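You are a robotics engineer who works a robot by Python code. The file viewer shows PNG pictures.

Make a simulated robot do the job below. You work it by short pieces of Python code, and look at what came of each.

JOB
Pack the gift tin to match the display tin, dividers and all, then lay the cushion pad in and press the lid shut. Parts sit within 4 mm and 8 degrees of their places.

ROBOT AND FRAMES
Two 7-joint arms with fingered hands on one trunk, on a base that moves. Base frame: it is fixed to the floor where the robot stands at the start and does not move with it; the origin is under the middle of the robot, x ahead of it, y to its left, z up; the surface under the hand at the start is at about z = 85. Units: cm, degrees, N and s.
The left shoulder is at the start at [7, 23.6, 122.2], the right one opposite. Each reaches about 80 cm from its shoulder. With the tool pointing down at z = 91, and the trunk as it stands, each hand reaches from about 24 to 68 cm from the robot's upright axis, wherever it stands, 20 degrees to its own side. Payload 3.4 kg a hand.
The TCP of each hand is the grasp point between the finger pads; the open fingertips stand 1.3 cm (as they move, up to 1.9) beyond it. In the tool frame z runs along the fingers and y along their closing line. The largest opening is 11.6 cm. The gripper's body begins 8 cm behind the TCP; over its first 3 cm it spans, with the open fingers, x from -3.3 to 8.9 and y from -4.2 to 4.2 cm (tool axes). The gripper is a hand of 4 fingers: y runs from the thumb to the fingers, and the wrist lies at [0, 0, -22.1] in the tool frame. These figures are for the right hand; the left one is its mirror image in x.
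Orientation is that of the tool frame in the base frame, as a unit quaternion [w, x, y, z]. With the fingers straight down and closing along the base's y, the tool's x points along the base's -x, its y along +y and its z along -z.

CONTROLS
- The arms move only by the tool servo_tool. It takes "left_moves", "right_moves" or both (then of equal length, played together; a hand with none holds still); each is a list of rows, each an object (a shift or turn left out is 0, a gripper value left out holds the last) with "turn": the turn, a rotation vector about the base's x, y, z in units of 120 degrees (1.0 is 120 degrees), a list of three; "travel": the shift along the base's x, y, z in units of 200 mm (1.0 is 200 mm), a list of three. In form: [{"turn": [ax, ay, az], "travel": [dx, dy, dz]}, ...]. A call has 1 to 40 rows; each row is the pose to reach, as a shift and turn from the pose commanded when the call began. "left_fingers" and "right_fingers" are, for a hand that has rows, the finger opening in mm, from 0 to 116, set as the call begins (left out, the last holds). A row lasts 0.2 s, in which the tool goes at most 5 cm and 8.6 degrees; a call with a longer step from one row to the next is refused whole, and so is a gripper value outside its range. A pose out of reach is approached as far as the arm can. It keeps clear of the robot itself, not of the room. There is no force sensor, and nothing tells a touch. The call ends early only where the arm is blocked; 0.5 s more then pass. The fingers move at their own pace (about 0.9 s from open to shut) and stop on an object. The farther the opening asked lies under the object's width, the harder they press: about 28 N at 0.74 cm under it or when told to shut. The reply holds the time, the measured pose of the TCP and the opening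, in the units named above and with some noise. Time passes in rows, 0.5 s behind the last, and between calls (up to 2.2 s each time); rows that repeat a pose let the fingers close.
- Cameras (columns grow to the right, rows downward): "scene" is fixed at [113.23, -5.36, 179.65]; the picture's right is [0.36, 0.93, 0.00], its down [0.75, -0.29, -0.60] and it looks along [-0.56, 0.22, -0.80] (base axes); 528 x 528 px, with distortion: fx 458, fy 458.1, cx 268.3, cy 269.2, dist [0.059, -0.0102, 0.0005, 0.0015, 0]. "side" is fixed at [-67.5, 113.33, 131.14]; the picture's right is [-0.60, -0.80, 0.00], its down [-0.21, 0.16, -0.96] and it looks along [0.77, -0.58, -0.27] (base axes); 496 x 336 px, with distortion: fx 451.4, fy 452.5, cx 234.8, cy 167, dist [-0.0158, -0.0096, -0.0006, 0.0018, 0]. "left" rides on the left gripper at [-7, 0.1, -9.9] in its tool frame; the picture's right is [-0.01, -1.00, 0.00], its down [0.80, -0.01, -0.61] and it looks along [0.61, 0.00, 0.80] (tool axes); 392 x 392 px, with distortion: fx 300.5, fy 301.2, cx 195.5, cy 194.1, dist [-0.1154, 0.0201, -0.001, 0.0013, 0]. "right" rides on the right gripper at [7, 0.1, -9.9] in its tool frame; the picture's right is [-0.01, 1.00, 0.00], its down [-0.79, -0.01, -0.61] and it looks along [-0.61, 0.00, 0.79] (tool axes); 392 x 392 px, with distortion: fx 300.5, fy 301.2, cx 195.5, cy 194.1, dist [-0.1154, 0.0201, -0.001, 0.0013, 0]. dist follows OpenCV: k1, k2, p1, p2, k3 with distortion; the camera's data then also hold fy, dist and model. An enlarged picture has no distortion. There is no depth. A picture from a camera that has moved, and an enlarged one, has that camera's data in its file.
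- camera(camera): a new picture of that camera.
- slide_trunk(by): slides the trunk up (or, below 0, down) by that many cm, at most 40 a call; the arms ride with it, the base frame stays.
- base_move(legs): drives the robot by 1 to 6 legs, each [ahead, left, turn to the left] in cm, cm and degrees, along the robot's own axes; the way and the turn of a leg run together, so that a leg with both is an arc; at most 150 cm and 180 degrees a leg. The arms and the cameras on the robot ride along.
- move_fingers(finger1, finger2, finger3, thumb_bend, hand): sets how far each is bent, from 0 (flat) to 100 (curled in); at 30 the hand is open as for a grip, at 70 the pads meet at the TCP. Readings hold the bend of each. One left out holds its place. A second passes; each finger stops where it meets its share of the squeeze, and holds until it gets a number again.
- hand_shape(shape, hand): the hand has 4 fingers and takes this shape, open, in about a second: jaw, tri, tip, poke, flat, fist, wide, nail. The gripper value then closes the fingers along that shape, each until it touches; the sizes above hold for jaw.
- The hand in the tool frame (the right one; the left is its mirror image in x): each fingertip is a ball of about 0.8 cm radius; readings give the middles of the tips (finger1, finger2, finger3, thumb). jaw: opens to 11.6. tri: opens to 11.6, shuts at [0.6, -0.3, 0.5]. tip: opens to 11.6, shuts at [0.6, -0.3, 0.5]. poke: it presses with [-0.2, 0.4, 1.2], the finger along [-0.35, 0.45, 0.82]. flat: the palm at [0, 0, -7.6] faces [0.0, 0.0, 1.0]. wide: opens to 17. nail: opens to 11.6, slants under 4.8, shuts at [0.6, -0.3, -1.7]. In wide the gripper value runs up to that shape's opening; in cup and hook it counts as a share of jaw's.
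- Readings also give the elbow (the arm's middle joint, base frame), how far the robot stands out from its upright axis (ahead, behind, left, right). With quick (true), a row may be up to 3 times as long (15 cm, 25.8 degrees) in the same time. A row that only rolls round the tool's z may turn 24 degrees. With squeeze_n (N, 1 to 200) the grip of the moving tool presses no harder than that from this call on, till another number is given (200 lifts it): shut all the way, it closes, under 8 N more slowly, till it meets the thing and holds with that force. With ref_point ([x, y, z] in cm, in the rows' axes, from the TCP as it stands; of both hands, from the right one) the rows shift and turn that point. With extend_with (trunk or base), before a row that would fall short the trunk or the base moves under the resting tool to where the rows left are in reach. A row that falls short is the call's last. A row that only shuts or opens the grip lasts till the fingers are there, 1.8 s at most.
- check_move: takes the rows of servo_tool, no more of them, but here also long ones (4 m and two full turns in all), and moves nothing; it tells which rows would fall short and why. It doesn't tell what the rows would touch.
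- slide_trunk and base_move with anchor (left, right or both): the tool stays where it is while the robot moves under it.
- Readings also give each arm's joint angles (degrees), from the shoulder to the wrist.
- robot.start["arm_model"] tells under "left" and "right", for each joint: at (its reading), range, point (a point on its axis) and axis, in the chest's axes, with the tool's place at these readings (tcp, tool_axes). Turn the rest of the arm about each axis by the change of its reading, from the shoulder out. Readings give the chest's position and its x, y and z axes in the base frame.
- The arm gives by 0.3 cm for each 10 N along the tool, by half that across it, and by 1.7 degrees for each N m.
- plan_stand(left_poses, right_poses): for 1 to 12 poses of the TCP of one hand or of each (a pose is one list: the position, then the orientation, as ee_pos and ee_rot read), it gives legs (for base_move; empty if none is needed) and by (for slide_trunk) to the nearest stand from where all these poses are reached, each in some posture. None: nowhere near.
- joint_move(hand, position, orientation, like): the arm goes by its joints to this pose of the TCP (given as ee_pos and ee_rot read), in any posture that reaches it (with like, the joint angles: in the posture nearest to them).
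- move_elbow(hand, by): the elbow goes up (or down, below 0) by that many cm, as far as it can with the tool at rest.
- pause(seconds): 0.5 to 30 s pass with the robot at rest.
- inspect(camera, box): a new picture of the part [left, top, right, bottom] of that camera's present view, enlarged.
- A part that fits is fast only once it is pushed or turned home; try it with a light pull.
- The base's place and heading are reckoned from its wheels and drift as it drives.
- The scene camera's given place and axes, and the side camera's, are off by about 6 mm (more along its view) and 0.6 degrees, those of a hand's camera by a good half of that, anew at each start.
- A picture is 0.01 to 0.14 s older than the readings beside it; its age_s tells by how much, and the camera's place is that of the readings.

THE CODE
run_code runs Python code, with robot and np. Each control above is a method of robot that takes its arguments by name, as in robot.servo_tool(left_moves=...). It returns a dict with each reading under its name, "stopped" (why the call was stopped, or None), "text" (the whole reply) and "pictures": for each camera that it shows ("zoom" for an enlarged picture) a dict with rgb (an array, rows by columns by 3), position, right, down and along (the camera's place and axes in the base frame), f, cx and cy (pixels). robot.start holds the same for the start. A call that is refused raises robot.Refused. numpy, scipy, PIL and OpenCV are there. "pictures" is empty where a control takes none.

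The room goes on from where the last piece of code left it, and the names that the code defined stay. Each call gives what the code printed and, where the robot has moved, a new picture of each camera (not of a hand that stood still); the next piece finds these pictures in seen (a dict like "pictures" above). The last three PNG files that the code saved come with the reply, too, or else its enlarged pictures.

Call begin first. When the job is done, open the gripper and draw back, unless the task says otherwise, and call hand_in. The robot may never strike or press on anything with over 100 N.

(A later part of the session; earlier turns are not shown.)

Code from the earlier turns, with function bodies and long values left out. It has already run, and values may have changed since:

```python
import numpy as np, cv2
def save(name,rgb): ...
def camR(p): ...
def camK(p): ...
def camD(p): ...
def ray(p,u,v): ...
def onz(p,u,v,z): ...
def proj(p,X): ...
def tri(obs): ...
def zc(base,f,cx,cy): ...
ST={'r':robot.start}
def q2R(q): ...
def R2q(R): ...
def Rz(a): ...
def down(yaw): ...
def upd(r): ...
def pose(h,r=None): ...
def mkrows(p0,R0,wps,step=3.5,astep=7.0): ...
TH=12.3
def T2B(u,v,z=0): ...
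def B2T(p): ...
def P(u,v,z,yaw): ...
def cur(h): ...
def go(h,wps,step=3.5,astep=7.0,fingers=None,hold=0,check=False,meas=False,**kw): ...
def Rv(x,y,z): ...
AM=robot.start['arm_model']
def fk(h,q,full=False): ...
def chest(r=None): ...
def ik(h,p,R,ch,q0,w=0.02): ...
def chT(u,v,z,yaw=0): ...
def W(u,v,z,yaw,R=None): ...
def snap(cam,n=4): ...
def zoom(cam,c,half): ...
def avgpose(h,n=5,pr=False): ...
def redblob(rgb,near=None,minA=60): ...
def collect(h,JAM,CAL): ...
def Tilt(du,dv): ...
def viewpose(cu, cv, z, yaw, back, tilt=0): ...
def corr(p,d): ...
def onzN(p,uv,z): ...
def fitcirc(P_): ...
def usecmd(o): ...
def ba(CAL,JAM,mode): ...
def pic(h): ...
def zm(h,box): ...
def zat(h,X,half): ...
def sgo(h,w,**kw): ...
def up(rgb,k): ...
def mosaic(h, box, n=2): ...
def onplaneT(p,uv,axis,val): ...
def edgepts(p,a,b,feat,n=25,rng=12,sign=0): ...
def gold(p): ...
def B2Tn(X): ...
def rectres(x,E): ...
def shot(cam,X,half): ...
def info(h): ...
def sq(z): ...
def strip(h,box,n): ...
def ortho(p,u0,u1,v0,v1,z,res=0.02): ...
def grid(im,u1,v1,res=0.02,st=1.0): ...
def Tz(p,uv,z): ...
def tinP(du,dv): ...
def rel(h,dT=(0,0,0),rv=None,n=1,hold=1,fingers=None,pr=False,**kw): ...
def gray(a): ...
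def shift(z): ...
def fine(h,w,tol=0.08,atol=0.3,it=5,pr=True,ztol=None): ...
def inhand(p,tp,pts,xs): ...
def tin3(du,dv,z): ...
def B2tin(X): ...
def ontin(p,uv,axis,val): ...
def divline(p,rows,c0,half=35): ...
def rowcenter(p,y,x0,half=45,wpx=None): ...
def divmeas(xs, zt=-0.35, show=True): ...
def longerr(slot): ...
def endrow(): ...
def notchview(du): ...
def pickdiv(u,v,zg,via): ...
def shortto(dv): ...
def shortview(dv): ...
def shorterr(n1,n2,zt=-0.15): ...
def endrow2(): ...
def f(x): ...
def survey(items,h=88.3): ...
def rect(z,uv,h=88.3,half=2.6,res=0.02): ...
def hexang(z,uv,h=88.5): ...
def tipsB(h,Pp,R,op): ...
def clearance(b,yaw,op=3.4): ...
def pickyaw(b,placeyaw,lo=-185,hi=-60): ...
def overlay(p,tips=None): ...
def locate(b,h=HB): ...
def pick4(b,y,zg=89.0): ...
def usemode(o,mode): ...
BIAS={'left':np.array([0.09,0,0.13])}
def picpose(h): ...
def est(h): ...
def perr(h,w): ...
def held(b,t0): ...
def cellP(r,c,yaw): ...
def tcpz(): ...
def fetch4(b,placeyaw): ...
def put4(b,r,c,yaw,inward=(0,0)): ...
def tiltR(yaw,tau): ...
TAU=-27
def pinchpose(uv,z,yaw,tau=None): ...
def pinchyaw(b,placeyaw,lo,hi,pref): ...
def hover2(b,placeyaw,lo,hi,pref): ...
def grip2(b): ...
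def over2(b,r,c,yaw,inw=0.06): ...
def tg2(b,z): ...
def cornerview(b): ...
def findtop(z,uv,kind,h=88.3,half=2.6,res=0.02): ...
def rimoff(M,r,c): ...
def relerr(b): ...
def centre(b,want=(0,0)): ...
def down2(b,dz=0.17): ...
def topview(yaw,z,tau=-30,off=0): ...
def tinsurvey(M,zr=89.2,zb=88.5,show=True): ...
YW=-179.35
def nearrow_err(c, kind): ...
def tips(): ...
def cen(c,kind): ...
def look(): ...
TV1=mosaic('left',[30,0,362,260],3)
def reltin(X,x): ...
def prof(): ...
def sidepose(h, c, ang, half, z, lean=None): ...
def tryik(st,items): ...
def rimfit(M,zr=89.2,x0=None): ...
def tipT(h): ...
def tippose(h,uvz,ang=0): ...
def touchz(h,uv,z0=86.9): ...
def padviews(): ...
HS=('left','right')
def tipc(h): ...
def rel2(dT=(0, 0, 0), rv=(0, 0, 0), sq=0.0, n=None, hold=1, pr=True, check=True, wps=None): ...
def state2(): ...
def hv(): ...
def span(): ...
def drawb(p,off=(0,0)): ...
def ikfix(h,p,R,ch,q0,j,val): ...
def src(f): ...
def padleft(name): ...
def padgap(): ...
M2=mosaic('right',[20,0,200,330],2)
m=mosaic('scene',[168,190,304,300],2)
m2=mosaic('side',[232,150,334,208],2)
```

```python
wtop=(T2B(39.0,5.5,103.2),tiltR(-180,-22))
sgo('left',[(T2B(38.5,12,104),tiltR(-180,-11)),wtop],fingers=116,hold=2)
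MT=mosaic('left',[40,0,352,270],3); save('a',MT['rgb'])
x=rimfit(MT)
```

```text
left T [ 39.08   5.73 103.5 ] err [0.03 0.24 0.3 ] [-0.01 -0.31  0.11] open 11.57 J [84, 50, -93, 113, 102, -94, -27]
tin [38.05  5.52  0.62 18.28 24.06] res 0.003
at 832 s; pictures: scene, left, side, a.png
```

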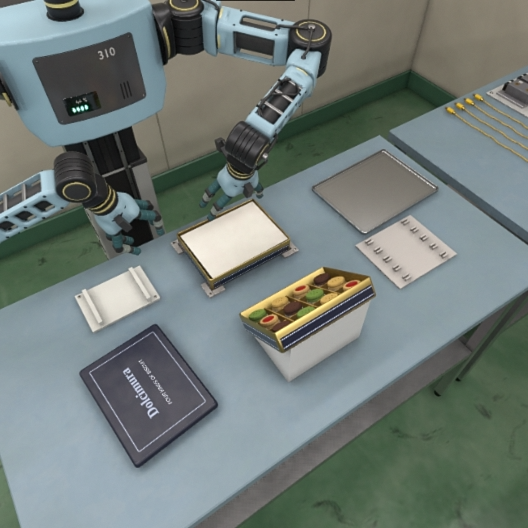

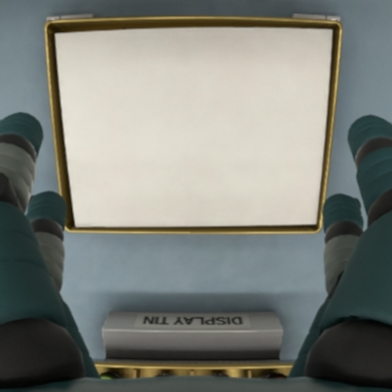

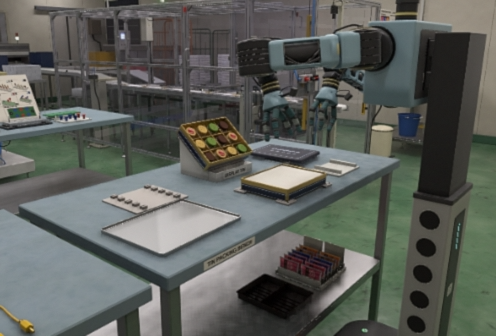

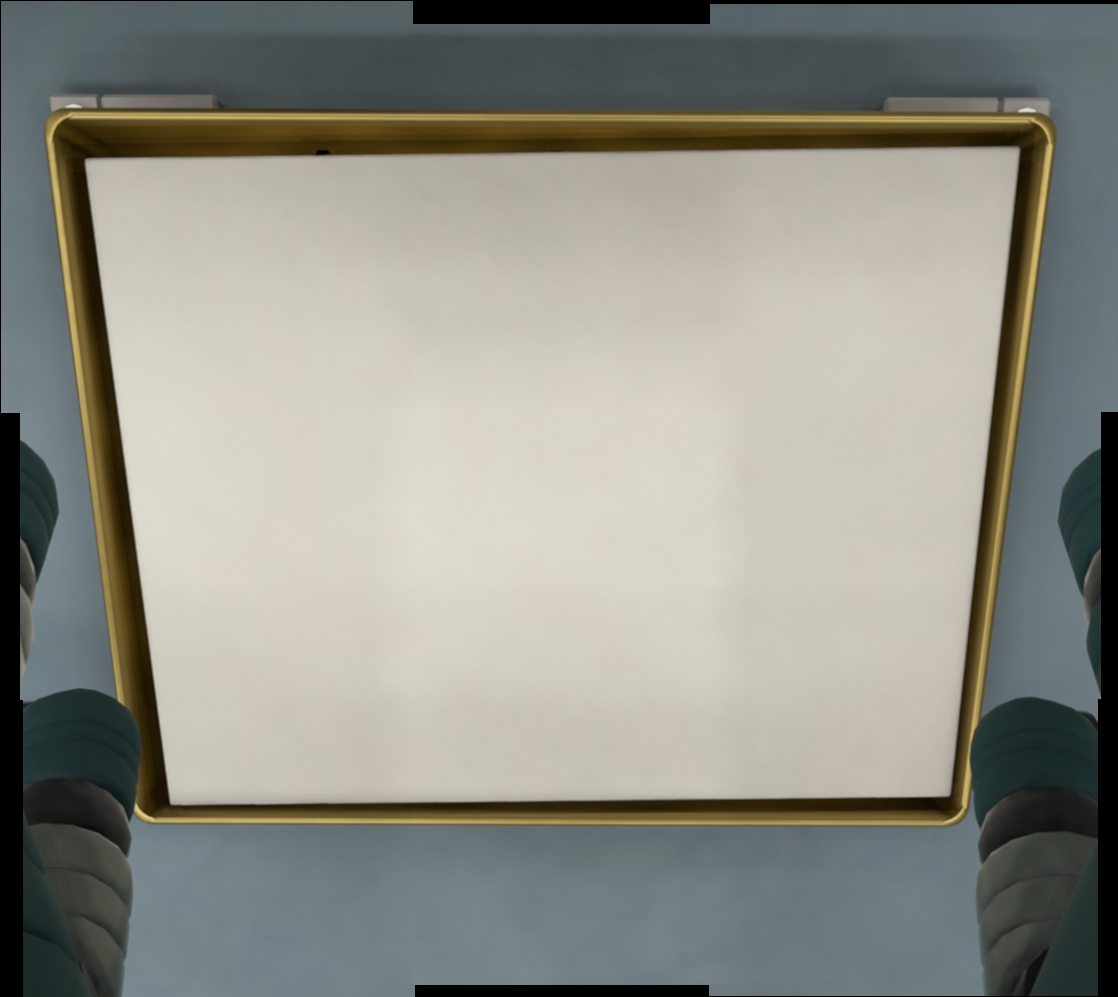

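```python
c=np.array([Tz(MT,uv,88.8) for uv in [(85,158),(1019,146),(951,796),(170,804)]]); print(c, c.mean(0), 'offset',c.mean(0)[:2]-x[:2])
d=c[1]-c[0]+c[2]-c[3]; print('angle',np.degrees(np.arctan2(-d[0],d[1]))-x[2])
ml=mosaic('scene',[70,315,230,475],2); save('a',ml['rgb'])
ml2=mosaic('side',[245,135,330,175],2); save('b',ml2['rgb'])
```

```text
[[30.04 -5.85 88.8 ]
 [29.43 16.75 88.8 ]
 [46.26 17.26 88.8 ]
 [46.84 -5.43 88.8 ]] [38.14  5.68 88.8 ] offset [0.09 0.16]
angle 0.8716389496114914
at 832 s; pictures: a.png, b.png
```

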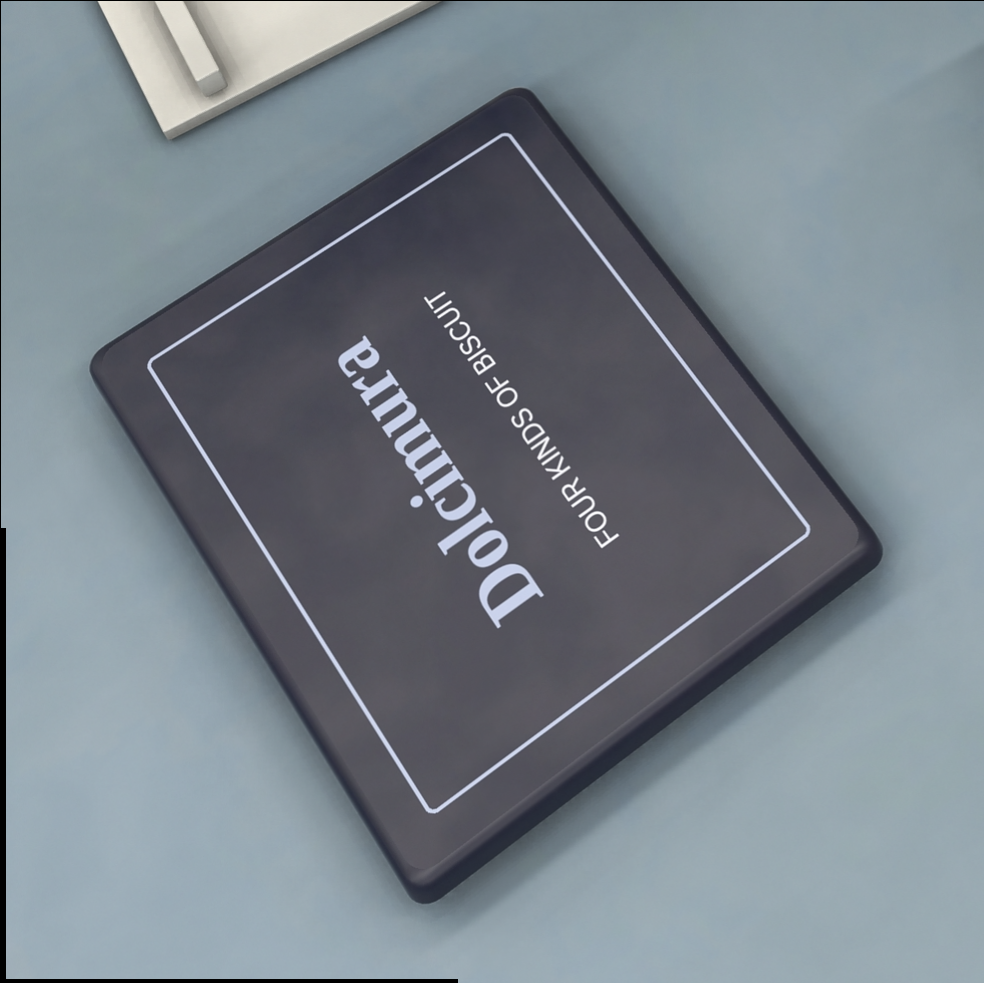

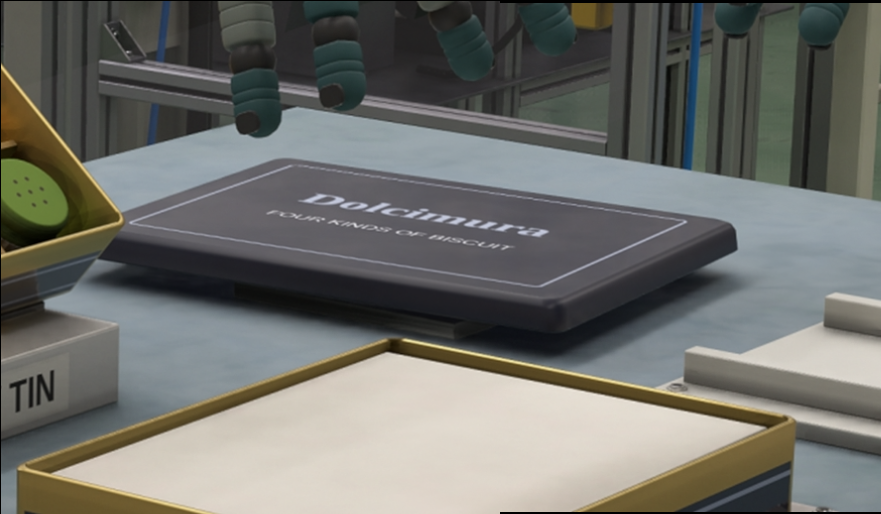

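```python
mb=mosaic('side',[200,200,496,336],2); save('a',mb['rgb'])
sc=pic('scene')
for uv in [(174.6,190.4),(260,150),(400,90)]: print(Tz(sc,uv,0))
print(ST['r']['stands out'],ST['r']['robot x, y, heading'])
print(AM['left']['range'],AM['right']['range'])
print(np.round(AM['left']['point'],1), AM['left']['tcp'])
save('b',mosaic('scene',[0,100,200,300],2)['rgb'])
```

```text
[-81.21  30.59   0.  ]
[-85.04  90.19   0.  ]
[-86.05 205.1    0.  ]
[48.8, 26.3, 49.2, 46.3] [6.36, -10.3, 11.9]
[[-66.0, 170.0], [-23.0, 147.0], [-147.0, 147.0], [2.0, 144.0], [-164.0, 164.0], [-115.0, 115.0], [-172.0, 172.0]] [[-66.0, 170.0], [-23.0, 147.0], [-147.0, 147.0], [2.0, 144.0], [-164.0, 164.0], [-115.0, 115.0], [-172.0, 172.0]]
[[ 6.7 16.7  0. ]
 [ 6.7 23.4  0.1]
 [ 5.9 31.6 -0.7]
 [ 6.4 50.9 -1. ]
 [14.9 48.3  3.9]
 [30.2 37.6 12.7]
 [30.2 37.6  7.2]] [30.24, 37.67, -9.42]
at 832 s; pictures: a.png, b.png
```

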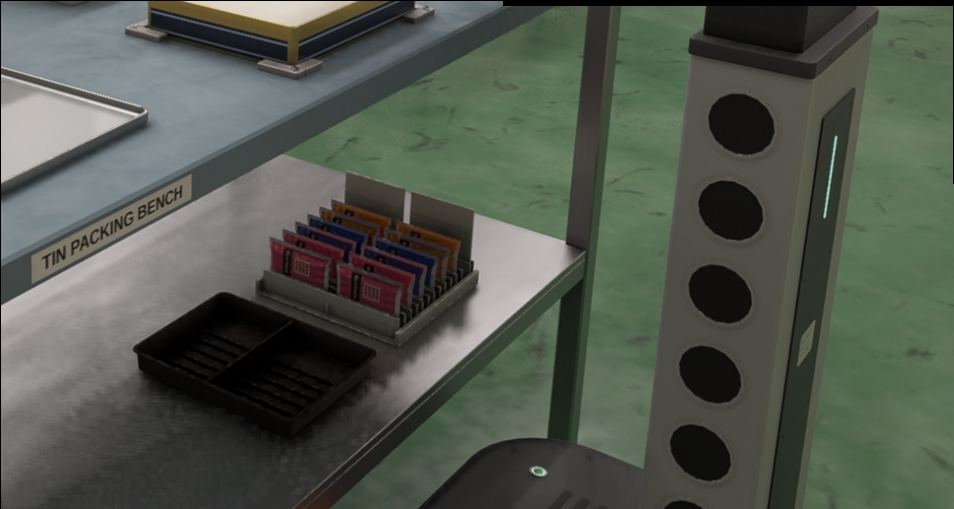

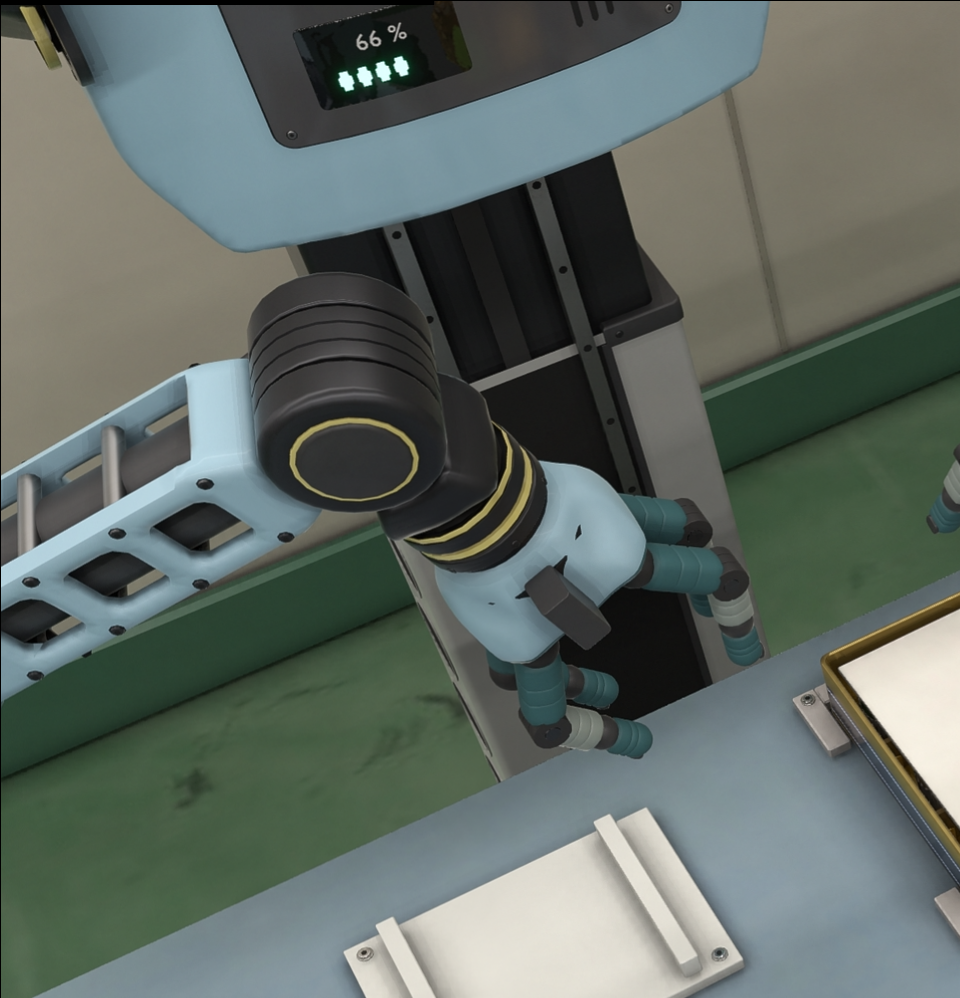

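```python
def onT(p,uv,axis,val):
    o,d=ray(p,*uv); a=B2T(o); d=B2T(d); return a+d*(val-a[axis])/d[axis]
for uv in [(582,252),(582,280),(330,480),(345,505)]: print('shelf',onT(mb,uv,0,27).round(1))
for z in (20,25,30): print('base',z,onT(mb,(500,440),2,z).round(1),onT(mb,(590,445),2,z).round(1),onT(mb,(425,500),2,z).round(1))
for uv in [(690,40),(815,58),(878,12)]: print('col',onT(mb,uv,2,92).round(1))
LIDC=np.array([62.8,-30.3])
def cfg(kind,h1,x,y,zc):
    ang=5.5 if kind=='long' else -84.5; half=10.2 if kind=='long' else 13.1
    a=np.radians(h1); st=LIDC-[x*np.cos(a)-y*np.sin(a),x*np.sin(a)+y*np.cos(a)]
    out={}
    for h in HS:
        ph=ang-h1
        q0=np.array([65,45,-90,110,70,-70,ph+10.]) if h=='left' else np.array([65,45,-90,110,-70,70,min(160,130-ph)])
        ch=chT(*st,zc,h1); q,e,mg=ik(h,*sidepose(h,LIDC,ang,half,86.6),ch,q0); _,_,pp=fk(h,q,True)
        out[h]=(q,e,mg,B2T(ch[0]+ch[1]@pp[3]))
    return st,out
for kind in ('long','short'):
  for h1 in (-25,-40,-55):
    for x,y in [(42,0),(48,0),(42,-10),(48,-10),(42,10),(48,10)]:
        st,o=cfg(kind,h1,x,y,126)
        print(kind,h1,x,y,'stand',st.round(0),*['%s e%.1f m%d/j%d el%s'%(np.round(o[h][0]).astype(int).tolist(),o[h][1],o[h][2].min(),o[h][2].argmin()+1,np.round(o[h][3]).astype(int).tolist()) for h in HS])
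```

```text
shelf [ 27.  -54.1  39.3]
shelf [ 27.  -55.   34.5]
shelf [27.  10.1 37. ]
shelf [27.   6.7 32. ]
base 20 [ 27.3 -32.6  20. ] [ 17.8 -39.4  20. ] [ 28.5 -14.9  20. ]
base 25 [ 24.1 -25.6  25. ] [ 15. -32.  25.] [25.3 -8.6 25. ]
base 30 [ 21.  -18.5  30. ] [ 12.3 -24.6  30. ] [22.1 -2.4 30. ]
col [-3.5  4.4 92. ]
col [-13.1   2.3  92. ]
col [-13.7 -15.2  92. ]
long -25 42 0 stand [ 25. -13.] [50, 47, -81, 121, 51, -64, 15] e0.0 m23/j4 el[63, 15, 113] [68, 31, -90, 81, -85, 70, 106] e0.0 m45/j6 el[37, -57, 117]
long -25 48 0 stand [ 19. -10.] [56, 42, -82, 108, 59, -61, 7] e0.0 m36/j4 el[59, 15, 114] [71, 20, -89, 59, -80, 73, 94] e0.0 m42/j6 el[35, -51, 117]
long -25 42 -10 stand [29. -3.] [58, 27, -90, 110, 48, -66, 27] e0.0 m33/j4 el[69, 15, 113] [67, 45, -88, 85, -83, 72, 95] e0.0 m43/j6 el[36, -52, 118]
long -25 48 -10 stand [24. -1.] [58, 24, -84, 98, 54, -65, 15] e0.0 m46/j4 el[63, 16, 112] [71, 33, -90, 64, -77, 75, 85] e0.0 m40/j6 el[35, -47, 118]
long -25 42 10 stand [ 21. -22.] [45, 66, -76, 124, 60, -56, -1] e0.0 m19/j4 el[56, 14, 117] [68, 13, -90, 70, -88, 69, 112] e0.0 m36/j2 el[38, -60, 116]
long -25 48 10 stand [ 15. -19.] [51, 59, -77, 111, 68, -57, -8] e0.0 m32/j4 el[52, 14, 116] [70, 1, -89, 42, -81, 73, 96] e0.0 m24/j2 el[36, -52, 117]
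long -40 42 0 stand [31. -3.] [50, 44, -85, 125, 40, -69, 39] e0.0 m19/j4 el[75, 13, 112] [71, 21, -92, 68, -80, 75, 87] e0.0 m39/j6 el[35, -48, 117]
long -40 48 0 stand [26.  1.] [65, 40, -95, 113, 51, -60, 36] e0.0 m31/j4 el[72, 13, 116] [73, 6, -92, 36, -76, 80, 71] e0.0 m29/j2 el[36, -39, 118]
long -40 42 -10 stand [37.  4.] [57, 23, -92, 112, 40, -73, 49] e0.0 m31/j4 el[79, 10, 112] [71, 36, -93, 74, -79, 76, 79] e0.0 m38/j6 el[35, -43, 118]
long -40 48 -10 stand [32.  8.] [63, 21, -93, 101, 48, -66, 42] e0.0 m43/j4 el[75, 12, 114] [74, 22, -94, 47, -73, 81, 66] e0.0 m34/j6 el[37, -36, 118]
long -40 42 10 stand [ 24. -11.] [42, 65, -77, 130, 46, -59, 25] e0.0 m13/j4 el[67, 14, 116] [71, 2, -92, 52, -81, 75, 90] e0.0 m25/j2 el[35, -49, 117]
long -40 48 10 stand [20. -7.] [49, 59, -78, 118, 54, -59, 18] e0.0 m25/j4 el[64, 15, 116] [72, -16, -88, 12, -80, 79, 69] e1.2 m6/j2 el[35, -37, 118]
long -55 42 0 stand [39.  4.] [54, 38, -92, 125, 33, -76, 63] e0.0 m18/j4 el[84, 5, 112] [74, 10, -96, 53, -76, 81, 69] e0.0 m33/j2 el[36, -38, 118]
long -55 48 0 stand [35.  9.] [64, 35, -96, 115, 43, -68, 59] e0.0 m29/j4 el[82, 7, 115] [73, -9, -90, 12, -80, 86, 49] e1.2 m9/j4 el[40, -27, 118]
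long -55 42 -10 stand [47. 10.] [61, 15, -98, 111, 37, -79, 72] e0.0 m33/j4 el[87, 1, 113] [75, 27, -97, 63, -76, 81, 63] e0.0 m34/j6 el[38, -35, 119]
long -55 48 -10 stand [43. 15.] [61, 15, -93, 100, 41, -74, 61] e0.0 m37/j2 el[84, 6, 113] [74, 5, -95, 21, -74, 88, 43] e0.0 m18/j4 el[43, -26, 118]
long -55 42 10 stand [31. -2.] [43, 60, -81, 134, 35, -67, 49] e0.0 m10/j4 el[78, 10, 115] [71, -17, -91, 19, -81, 84, 63] e0.1 m6/j2 el[37, -34, 118]
long -55 48 10 stand [27.  3.] [49, 55, -80, 122, 43, -65, 42] e0.0 m21/j4 el[75, 12, 115] [72, -18, -89, 12, -82, 80, 58] e3.7 m4/j2 el[34, -29, 118]
short -25 42 0 stand [ 25. -13.] [72, 8, -91, 43, 100, -84, -117] e0.0 m30/j6 el[65, -4, 118] [105, 28, -147, 110, -46, 12, 172] e12.6 m0/j3 el[38, -58, 130]
short -25 48 0 stand [ 19. -10.] [72, -7, -82, 12, 92, -85, -132] e2.5 m9/j4 el[56, -8, 118] [106, 23, -147, 102, -42, 14, 172] e10.4 m0/j3 el[35, -53, 131]
short -25 42 -10 stand [29. -3.] [71, -17, -86, 13, 95, -84, -122] e0.8 m5/j2 el[62, -5, 118] [-23, 17, -13, 138, -164, 89, 172] e0.9 m0/j5 el[15, -31, 101]
short -25 48 -10 stand [24. -1.] [72, -16, -82, 12, 92, -80, -124] e4.6 m7/j2 el[57, -2, 119] [106, 50, -147, 110, -66, 20, 172] e9.1 m0/j3 el[28, -51, 129]
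short -25 42 10 stand [ 21. -22.] [73, 24, -92, 53, 102, -84, -123] e0.0 m30/j6 el[63, -6, 118] [61, 18, -101, 116, 36, -80, 75] e0.0 m27/j4 el[35, -61, 113]
short -25 48 10 stand [ 15. -19.] [72, 2, -82, 12, 93, -89, -142] e1.4 m9/j4 el[54, -13, 118] [62, 18, -95, 107, 40, -75, 64] e0.0 m36/j4 el[30, -59, 113]
short -40 42 0 stand [31. -3.] [69, 22, -88, 63, 98, -78, -97] e0.0 m36/j6 el[75, 0, 117] [-8, 17, -29, 129, -164, 92, 172] e0.3 m0/j5 el[15, -30, 99]
short -40 48 0 stand [26.  1.] [71, 1, -83, 20, 97, -84, -118] e0.0 m18/j4 el[65, -5, 118] [2, 13, -27, 118, -162, 93, 169] e0.0 m2/j5 el[16, -28, 99]
short -40 42 -10 stand [37.  4.] [69, 4, -87, 48, 96, -78, -94] e0.0 m26/j2 el[76, 1, 116] [-18, 21, -8, 134, -153, 91, 158] e0.0 m10/j4 el[17, -22, 101]
short -40 48 -10 stand [32.  8.] [71, -13, -82, 12, 95, -80, -113] e1.7 m9/j2 el[66, -1, 118] [-4, 22, -12, 122, -150, 91, 159] e0.0 m13/j7 el[17, -22, 100]
short -40 42 10 stand [ 24. -11.] [69, 35, -88, 67, 100, -80, -106] e0.0 m35/j6 el[70, -1, 118] [1, 6, -38, 117, -164, 92, 172] e3.7 m0/j5 el[15, -36, 99]
short -40 48 10 stand [20. -7.] [71, 17, -86, 33, 101, -85, -121] e0.0 m29/j6 el[63, -6, 118] [10, 3, -37, 107, -164, 91, 172] e2.3 m0/j7 el[15, -34, 99]
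short -55 42 0 stand [39.  4.] [65, 33, -84, 79, 93, -73, -78] e0.0 m42/j6 el[85, 1, 116] [-1, 23, -27, 124, -150, 91, 159] e0.0 m13/j7 el[17, -22, 100]
short -55 48 0 stand [35.  9.] [68, 21, -83, 56, 96, -76, -90] e0.0 m38/j6 el[78, 1, 116] [12, 22, -29, 112, -145, 90, 157] e0.0 m14/j7 el[17, -22, 101]
short -55 42 -10 stand [47. 10.] [66, 17, -85, 70, 90, -72, -71] e0.0 m39/j2 el[88, 0, 115] [-9, 35, -10, 126, -135, 87, 149] e0.0 m17/j4 el[18, -17, 103]
short -55 48 -10 stand [43. 15.] [68, 4, -83, 42, 94, -75, -86] e0.0 m26/j2 el[80, 1, 116] [6, 36, -18, 114, -131, 85, 149] e0.0 m22/j7 el[18, -17, 104]
short -55 42 10 stand [31. -2.] [64, 46, -83, 81, 97, -74, -90] e0.0 m40/j6 el[79, 1, 117] [8, 11, -42, 115, -160, 92, 168] e0.0 m3/j5 el[16, -28, 99]
short -55 48 10 stand [27.  3.] [68, 33, -83, 58, 100, -78, -100] e0.0 m36/j6 el[74, 0, 117] [18, 9, -41, 103, -154, 89, 166] e0.0 m6/j7 el[16, -26, 101]
at 832 s; pictures: none, as the robot has not moved
```

```python
print('table right end',Tz(sc,(0,418),85),Tz(sc,(21,527),85))
print('table near edge',Tz(sc,(0,310),85),Tz(sc,(380,137),85))
for u in (27,30,33,36): print('leg',u,onT(mb,(580,100),0,u).round(1),onT(mb,(612,100),0,u).round(1),onT(mb,(330,480),0,u).round(1),onT(mb,(582,252),0,u).round(1))
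# lid corners: white frame in both cameras
F_sc=[(505,131),(148,363),(432,814),(811,529)]
F_sd=[(557,288),(689,221),(289,165),(126,223)]
for a,b in zip(F_sc,F_sd):
    X,e=tri([(ml,*a),(ml2,*b)]); print(B2T(X).round(2),e)
z=zm('side',[290,152,322,172]); save('a',up(z['rgb'],2)); ZL=z
z2=zm('scene',[120,435,160,475]); save('b',up(z2['rgb'],1)); ZL2=z2
print(z['rgb'].shape,z['f'])
```

```text
table right end [ 51.25 -57.7   85.  ] [ 73.37 -59.22  85.  ]
table near edge [ 24.47 -51.37  85.  ] [23.47 69.36 85.  ]
leg 27 [ 27.  -48.4  63.6] [ 27.  -59.7  60.3] [27.  10.1 37. ] [ 27.  -54.1  39.3]
leg 30 [ 30.  -55.9  60.6] [ 30.  -67.6  57.3] [30.   5.2 32.9] [ 30.  -61.7  35.3]
leg 33 [ 33.  -63.3  57.7] [ 33.  -75.5  54.2] [33.   0.2 28.9] [ 33.  -69.4  31.4]
leg 36 [ 36.  -70.7  54.8] [ 36.  -83.5  51.2] [36.  -4.7 24.9] [ 36.  -77.1  27.4]
[ 51.01 -23.99  87.29] [0.23, 0.23]
[ 53.19 -39.09  87.41] [0.06, 0.06]
[ 74.25 -36.68  87.46] [0.23, 0.23]
[ 72.43 -21.39  87.47] [0.18, 0.18]
(331, 496, 3) 6792.5
at 832 s; pictures: a.png, b.png
```

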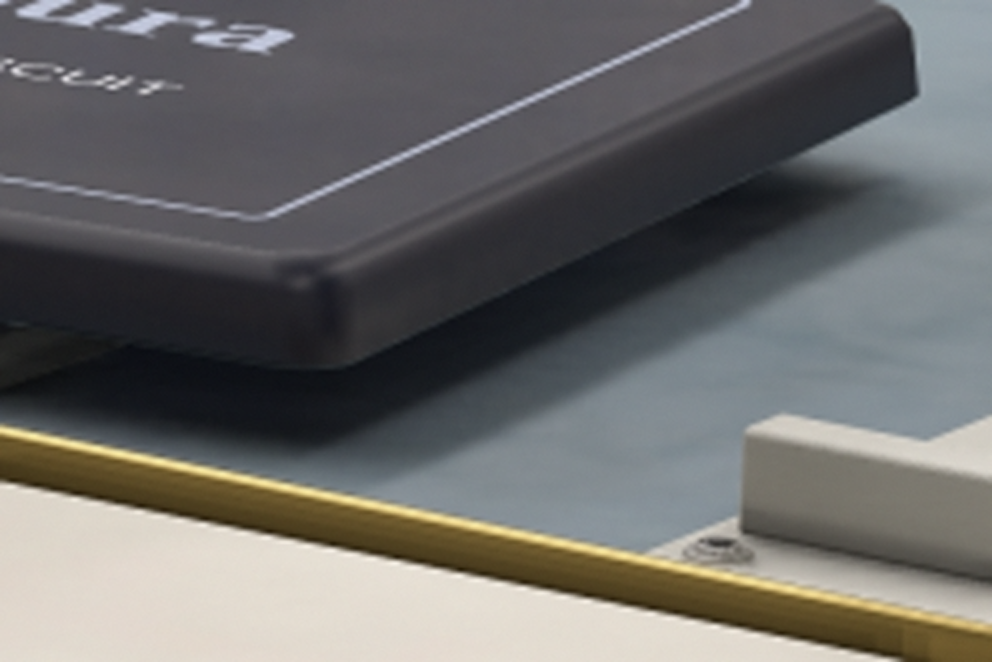

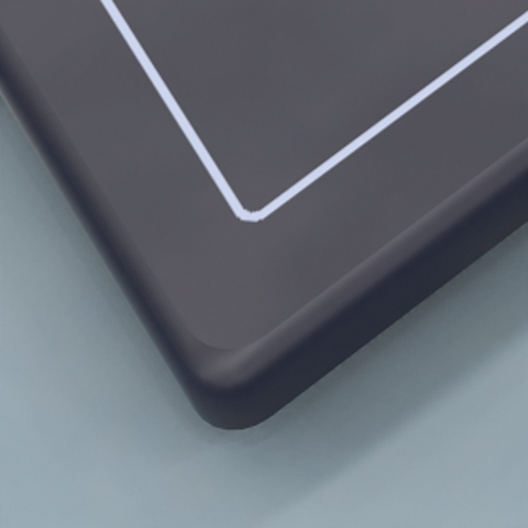

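```python
def stand():
    x,y,hd=ST['r']['robot x, y, heading']; t=B2T(np.array([x,y,0.])); return np.array([t[0],t[1],hd-TH])
def rel2T(st,x,y):
    a=np.radians(st[2]); return st[:2]+[x*np.cos(a)-y*np.sin(a),x*np.sin(a)+y*np.cos(a)]
print(stand())
for ph,zl in ((22.5,86.4),(30,92),(38.6,92),(38.6,88.4)):
    tryik((0,0,126),[('ph%g'%ph,(48,-6),ph,10.2,zl)])
upd(robot.slide_trunk(by=10)); CMD={'left':None,'right':None}
st=stand(); c=rel2T(st,48,-6); zc=ST['r']['chest position'][2]; print(c,zc)
wR=sidepose('right',c,22.5+st[2],13,86.4+zc-126); wL=sidepose('left',c,22.5+st[2],13,86.4+zc-126)
print(B2T(wR[0]),B2T(wL[0]),B2T(pose('right')[0]),B2T(pose('left')[0]))
sgo('right',[wR],hold=1,fingers=50)
sgo('left',[wL],hold=1,fingers=50)
print(ST['r']['right_elbow'],ST['r']['left_elbow'],ST['r']['chest position'])
```

```text
[  4.02 -11.42  -0.4 ]
stand (0, 0, 126)
  ph22.5  [64, 32, -91, 99, 65, -58, 2] e0.0 m45/j4 el[29, 35, 115] [69, 34, -88, 71, -81, 70, 99] e0.0 m44/j6 el[29, -37, 117]
stand (0, 0, 126)
  ph30  [68, 33, -87, 108, 64, -65, 16] e0.0 m36/j4 el[30, 36, 117] [78, 32, -92, 70, -74, 76, 94] e0.0 m38/j6 el[31, -36, 121]
stand (0, 0, 126)
  ph38.6  [67, 32, -87, 110, 58, -69, 29] e0.0 m33/j4 el[30, 35, 116] [80, 26, -95, 61, -71, 80, 83] e0.0 m35/j6 el[32, -33, 121]
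stand (0, 0, 126)
  ph38.6  [64, 31, -90, 107, 54, -64, 29] e0.0 m36/j4 el[29, 35, 115] [75, 24, -93, 56, -74, 78, 80] e0.0 m37/j6 el[32, -32, 119]
[ 51.98 -17.75] 139.92
[ 55.82 -27.21 102.21] [ 48.14  -8.3  102.21] [ 38.08 -16.07 113.2 ] [ 39.03   5.8  113.4 ]
right T [ 55.85 -27.45 102.04] err [ 0.09 -0.23 -0.17] [0.01 0.31 0.04] open 4.99 J [49, 30, -52, 70, -105, 88, 94]
left T [ 48.02  -8.27 102.24] err [-0.12  0.01  0.03] [-0.04  0.34 -0.36] open 4.94 J [70, 37, -97, 105, 67, -54, 5]
[39.94, -39.22, 124.74] [26.9, 32.75, 131.28] [6.82, -10.05, 139.68]
at 839 s; pictures: scene, right, left, side
```

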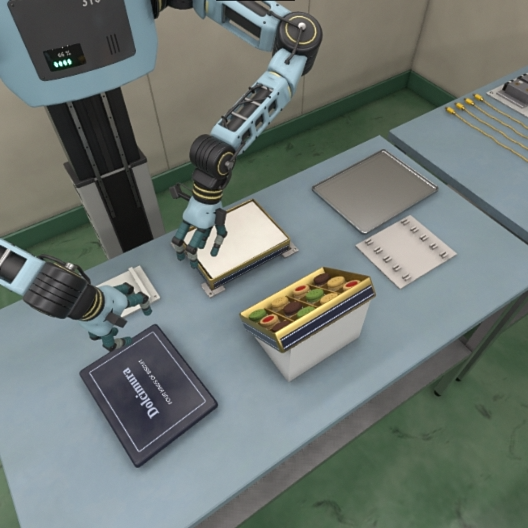

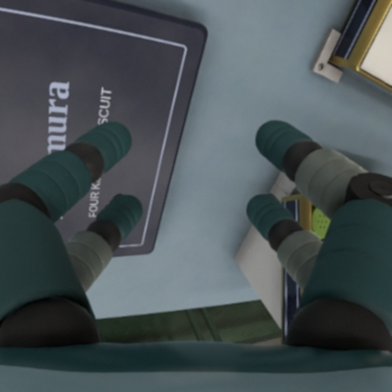

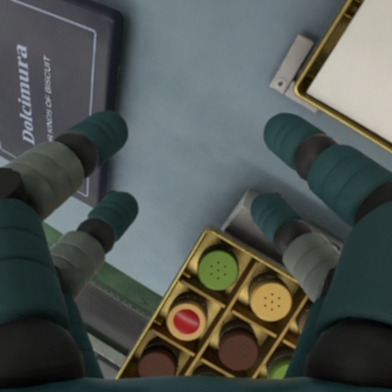

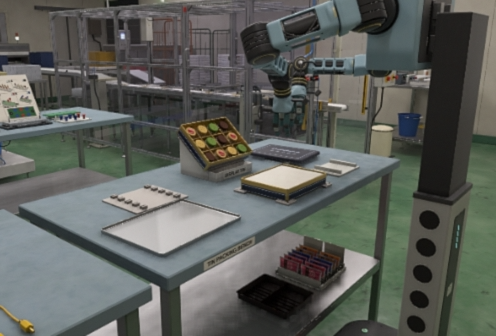

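```python
da=zm('scene',[230,255,385,385]); db=zm('side',[170,110,256,190]); save('a',up(da['rgb'],2)); save('b',up(db['rgb'],2))
```

```text
at 839 s; pictures: a.png, b.png
```

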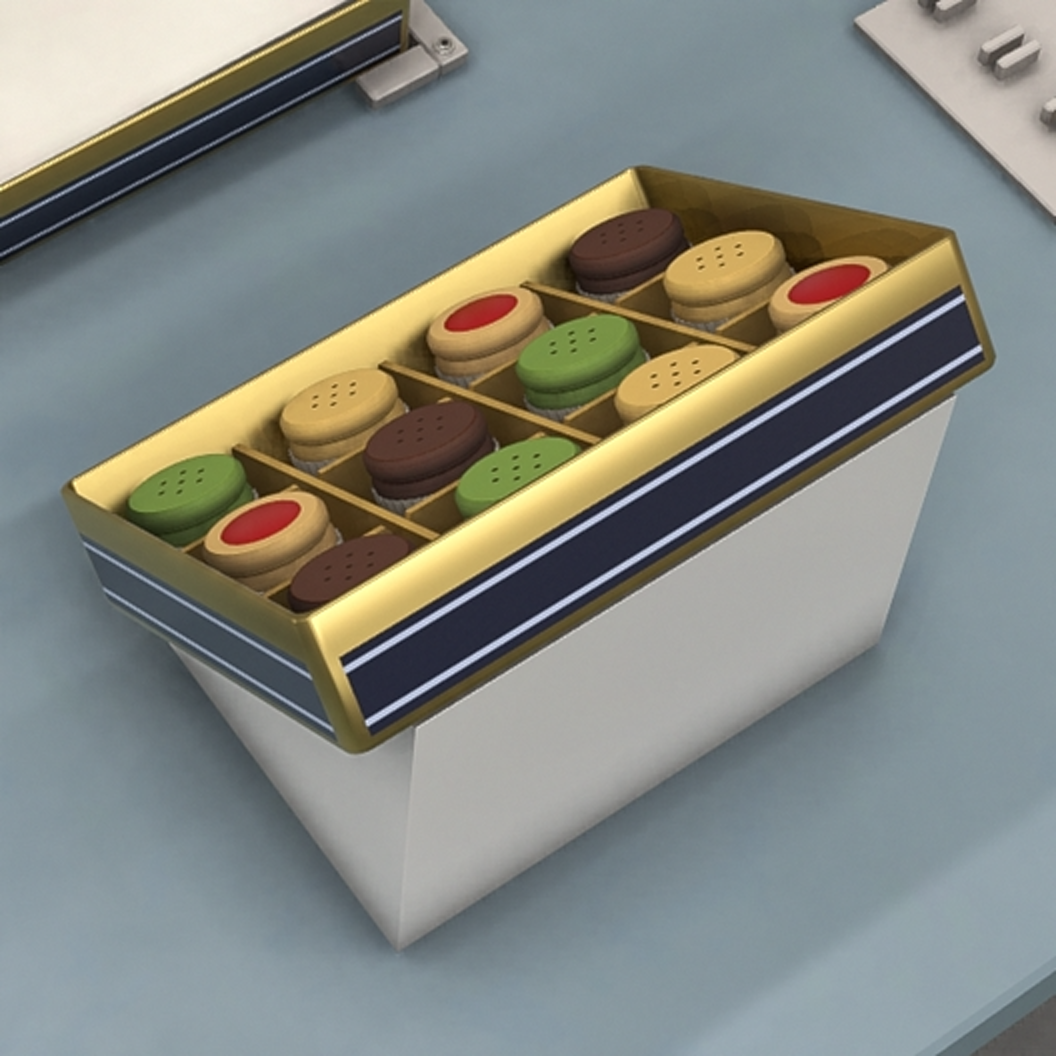

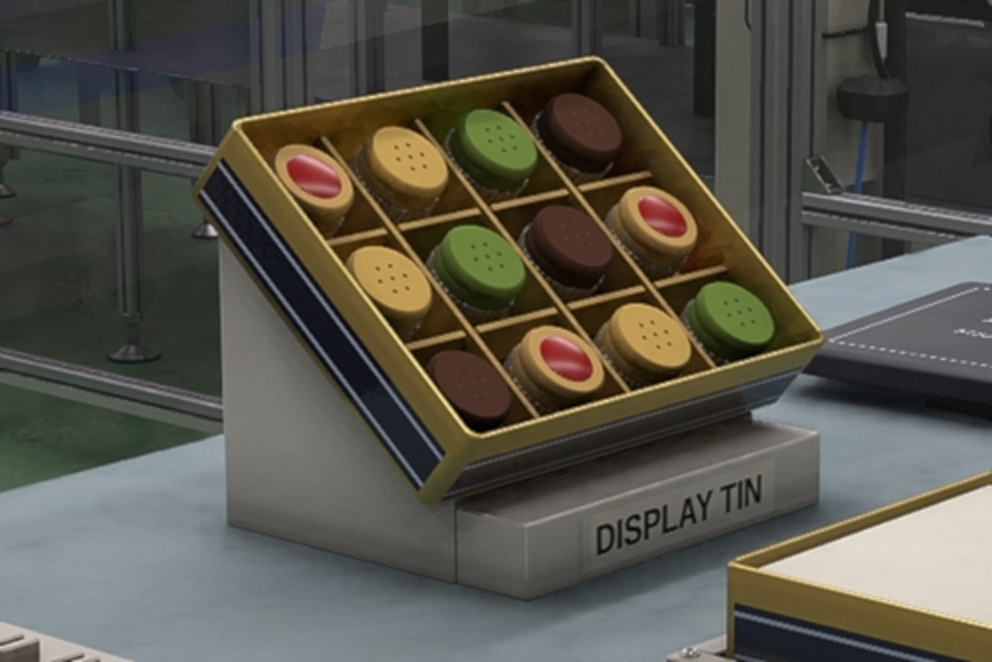

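```python
for n,a,b in [('near right',(66,489),(824,338)),('near left',(637,168),(476,437)),('far left',(952,232),(236,122)),('far right',(302,619),(597,58))]:
    X,e=tri([(da,a[0]/2,a[1]/2),(db,b[0]/2,b[1]/2)]); print(n,B2T(X).round(1),e)
def bmove(legs):
    global CMD
    old=dict(CMD); s0=np.array(ST['r']['robot x, y, heading'])
    r=upd(robot.base_move(legs=legs)); CMD={'left':None,'right':None}
    print('stand',stand().round(2),r.get('stopped')); 
    if r.get('stopped'): print(r['text'])
    return r
def leg_to(u,v):
    st=stand(); a=np.radians(st[2]); d=np.array([u,v])-st[:2]; return [float(d@[np.cos(a),np.sin(a)]),float(d@[-np.sin(a),np.cos(a)]),0.]
bmove([[0,0,float(-17-stand()[2])]])
mid=(tipT('left')+tipT('right'))/2; print(mid,tipT('left'),tipT('right'))
tgt=stand()[:2]+(np.array([62.75,-30.3])-mid[:2]); print('target stand',tgt)
```

```text
near right [60.8 -6.2 92. ] [0.02, 0.02]
near left [60.4 17.3 92. ] [0.04, 0.04]
far left [ 74.   17.5 103.6] [0.03, 0.03]
far right [ 74.4  -6.1 103.5] [0.11, 0.11]
stand [  4.23 -11.6  -16.2 ] None
[ 48.29 -30.64 100.2 ] [ 46.84 -17.62 100.14] [ 49.73 -43.67 100.27]
target stand [ 18.69 -11.25]
at 840 s; pictures: scene, right, left, side
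```

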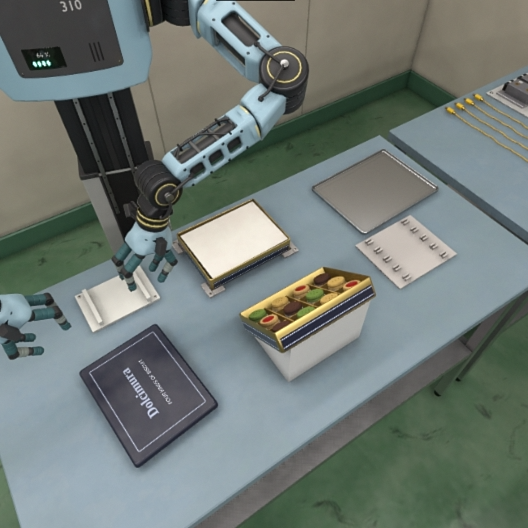

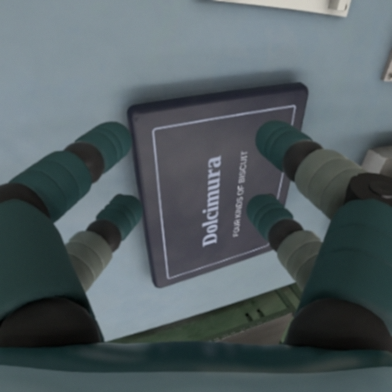

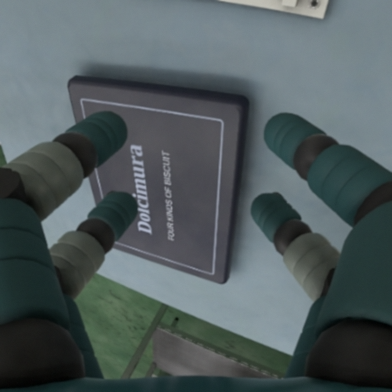

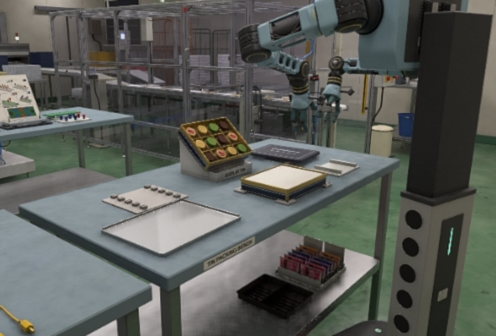

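```python
MA=mosaic('left',[55,60,265,300],2); save('c',MA['rgb'])
l=leg_to(12,-11.3); bmove([l])
l=leg_to(18.6,-11.2); bmove([l])
print(tipT('left'),tipT('right'),ST['r']['left_elbow'])
MB=mosaic('left',[0,0,260,260],2); save('a',MB['rgb'])
MC=mosaic('scene',[50,270,260,480],2); save('b',MC['rgb'])
```

```text
stand [ 11.68 -10.82 -16.1 ] None
stand [ 19.05 -11.28 -16.1 ] None
[ 61.14 -17.81 100.29] [ 63.99 -43.82 100.2 ] [52.14, 28.45, 131.41]
at 844 s; pictures: scene, right, left, side, c.png, a.png, b.png
```

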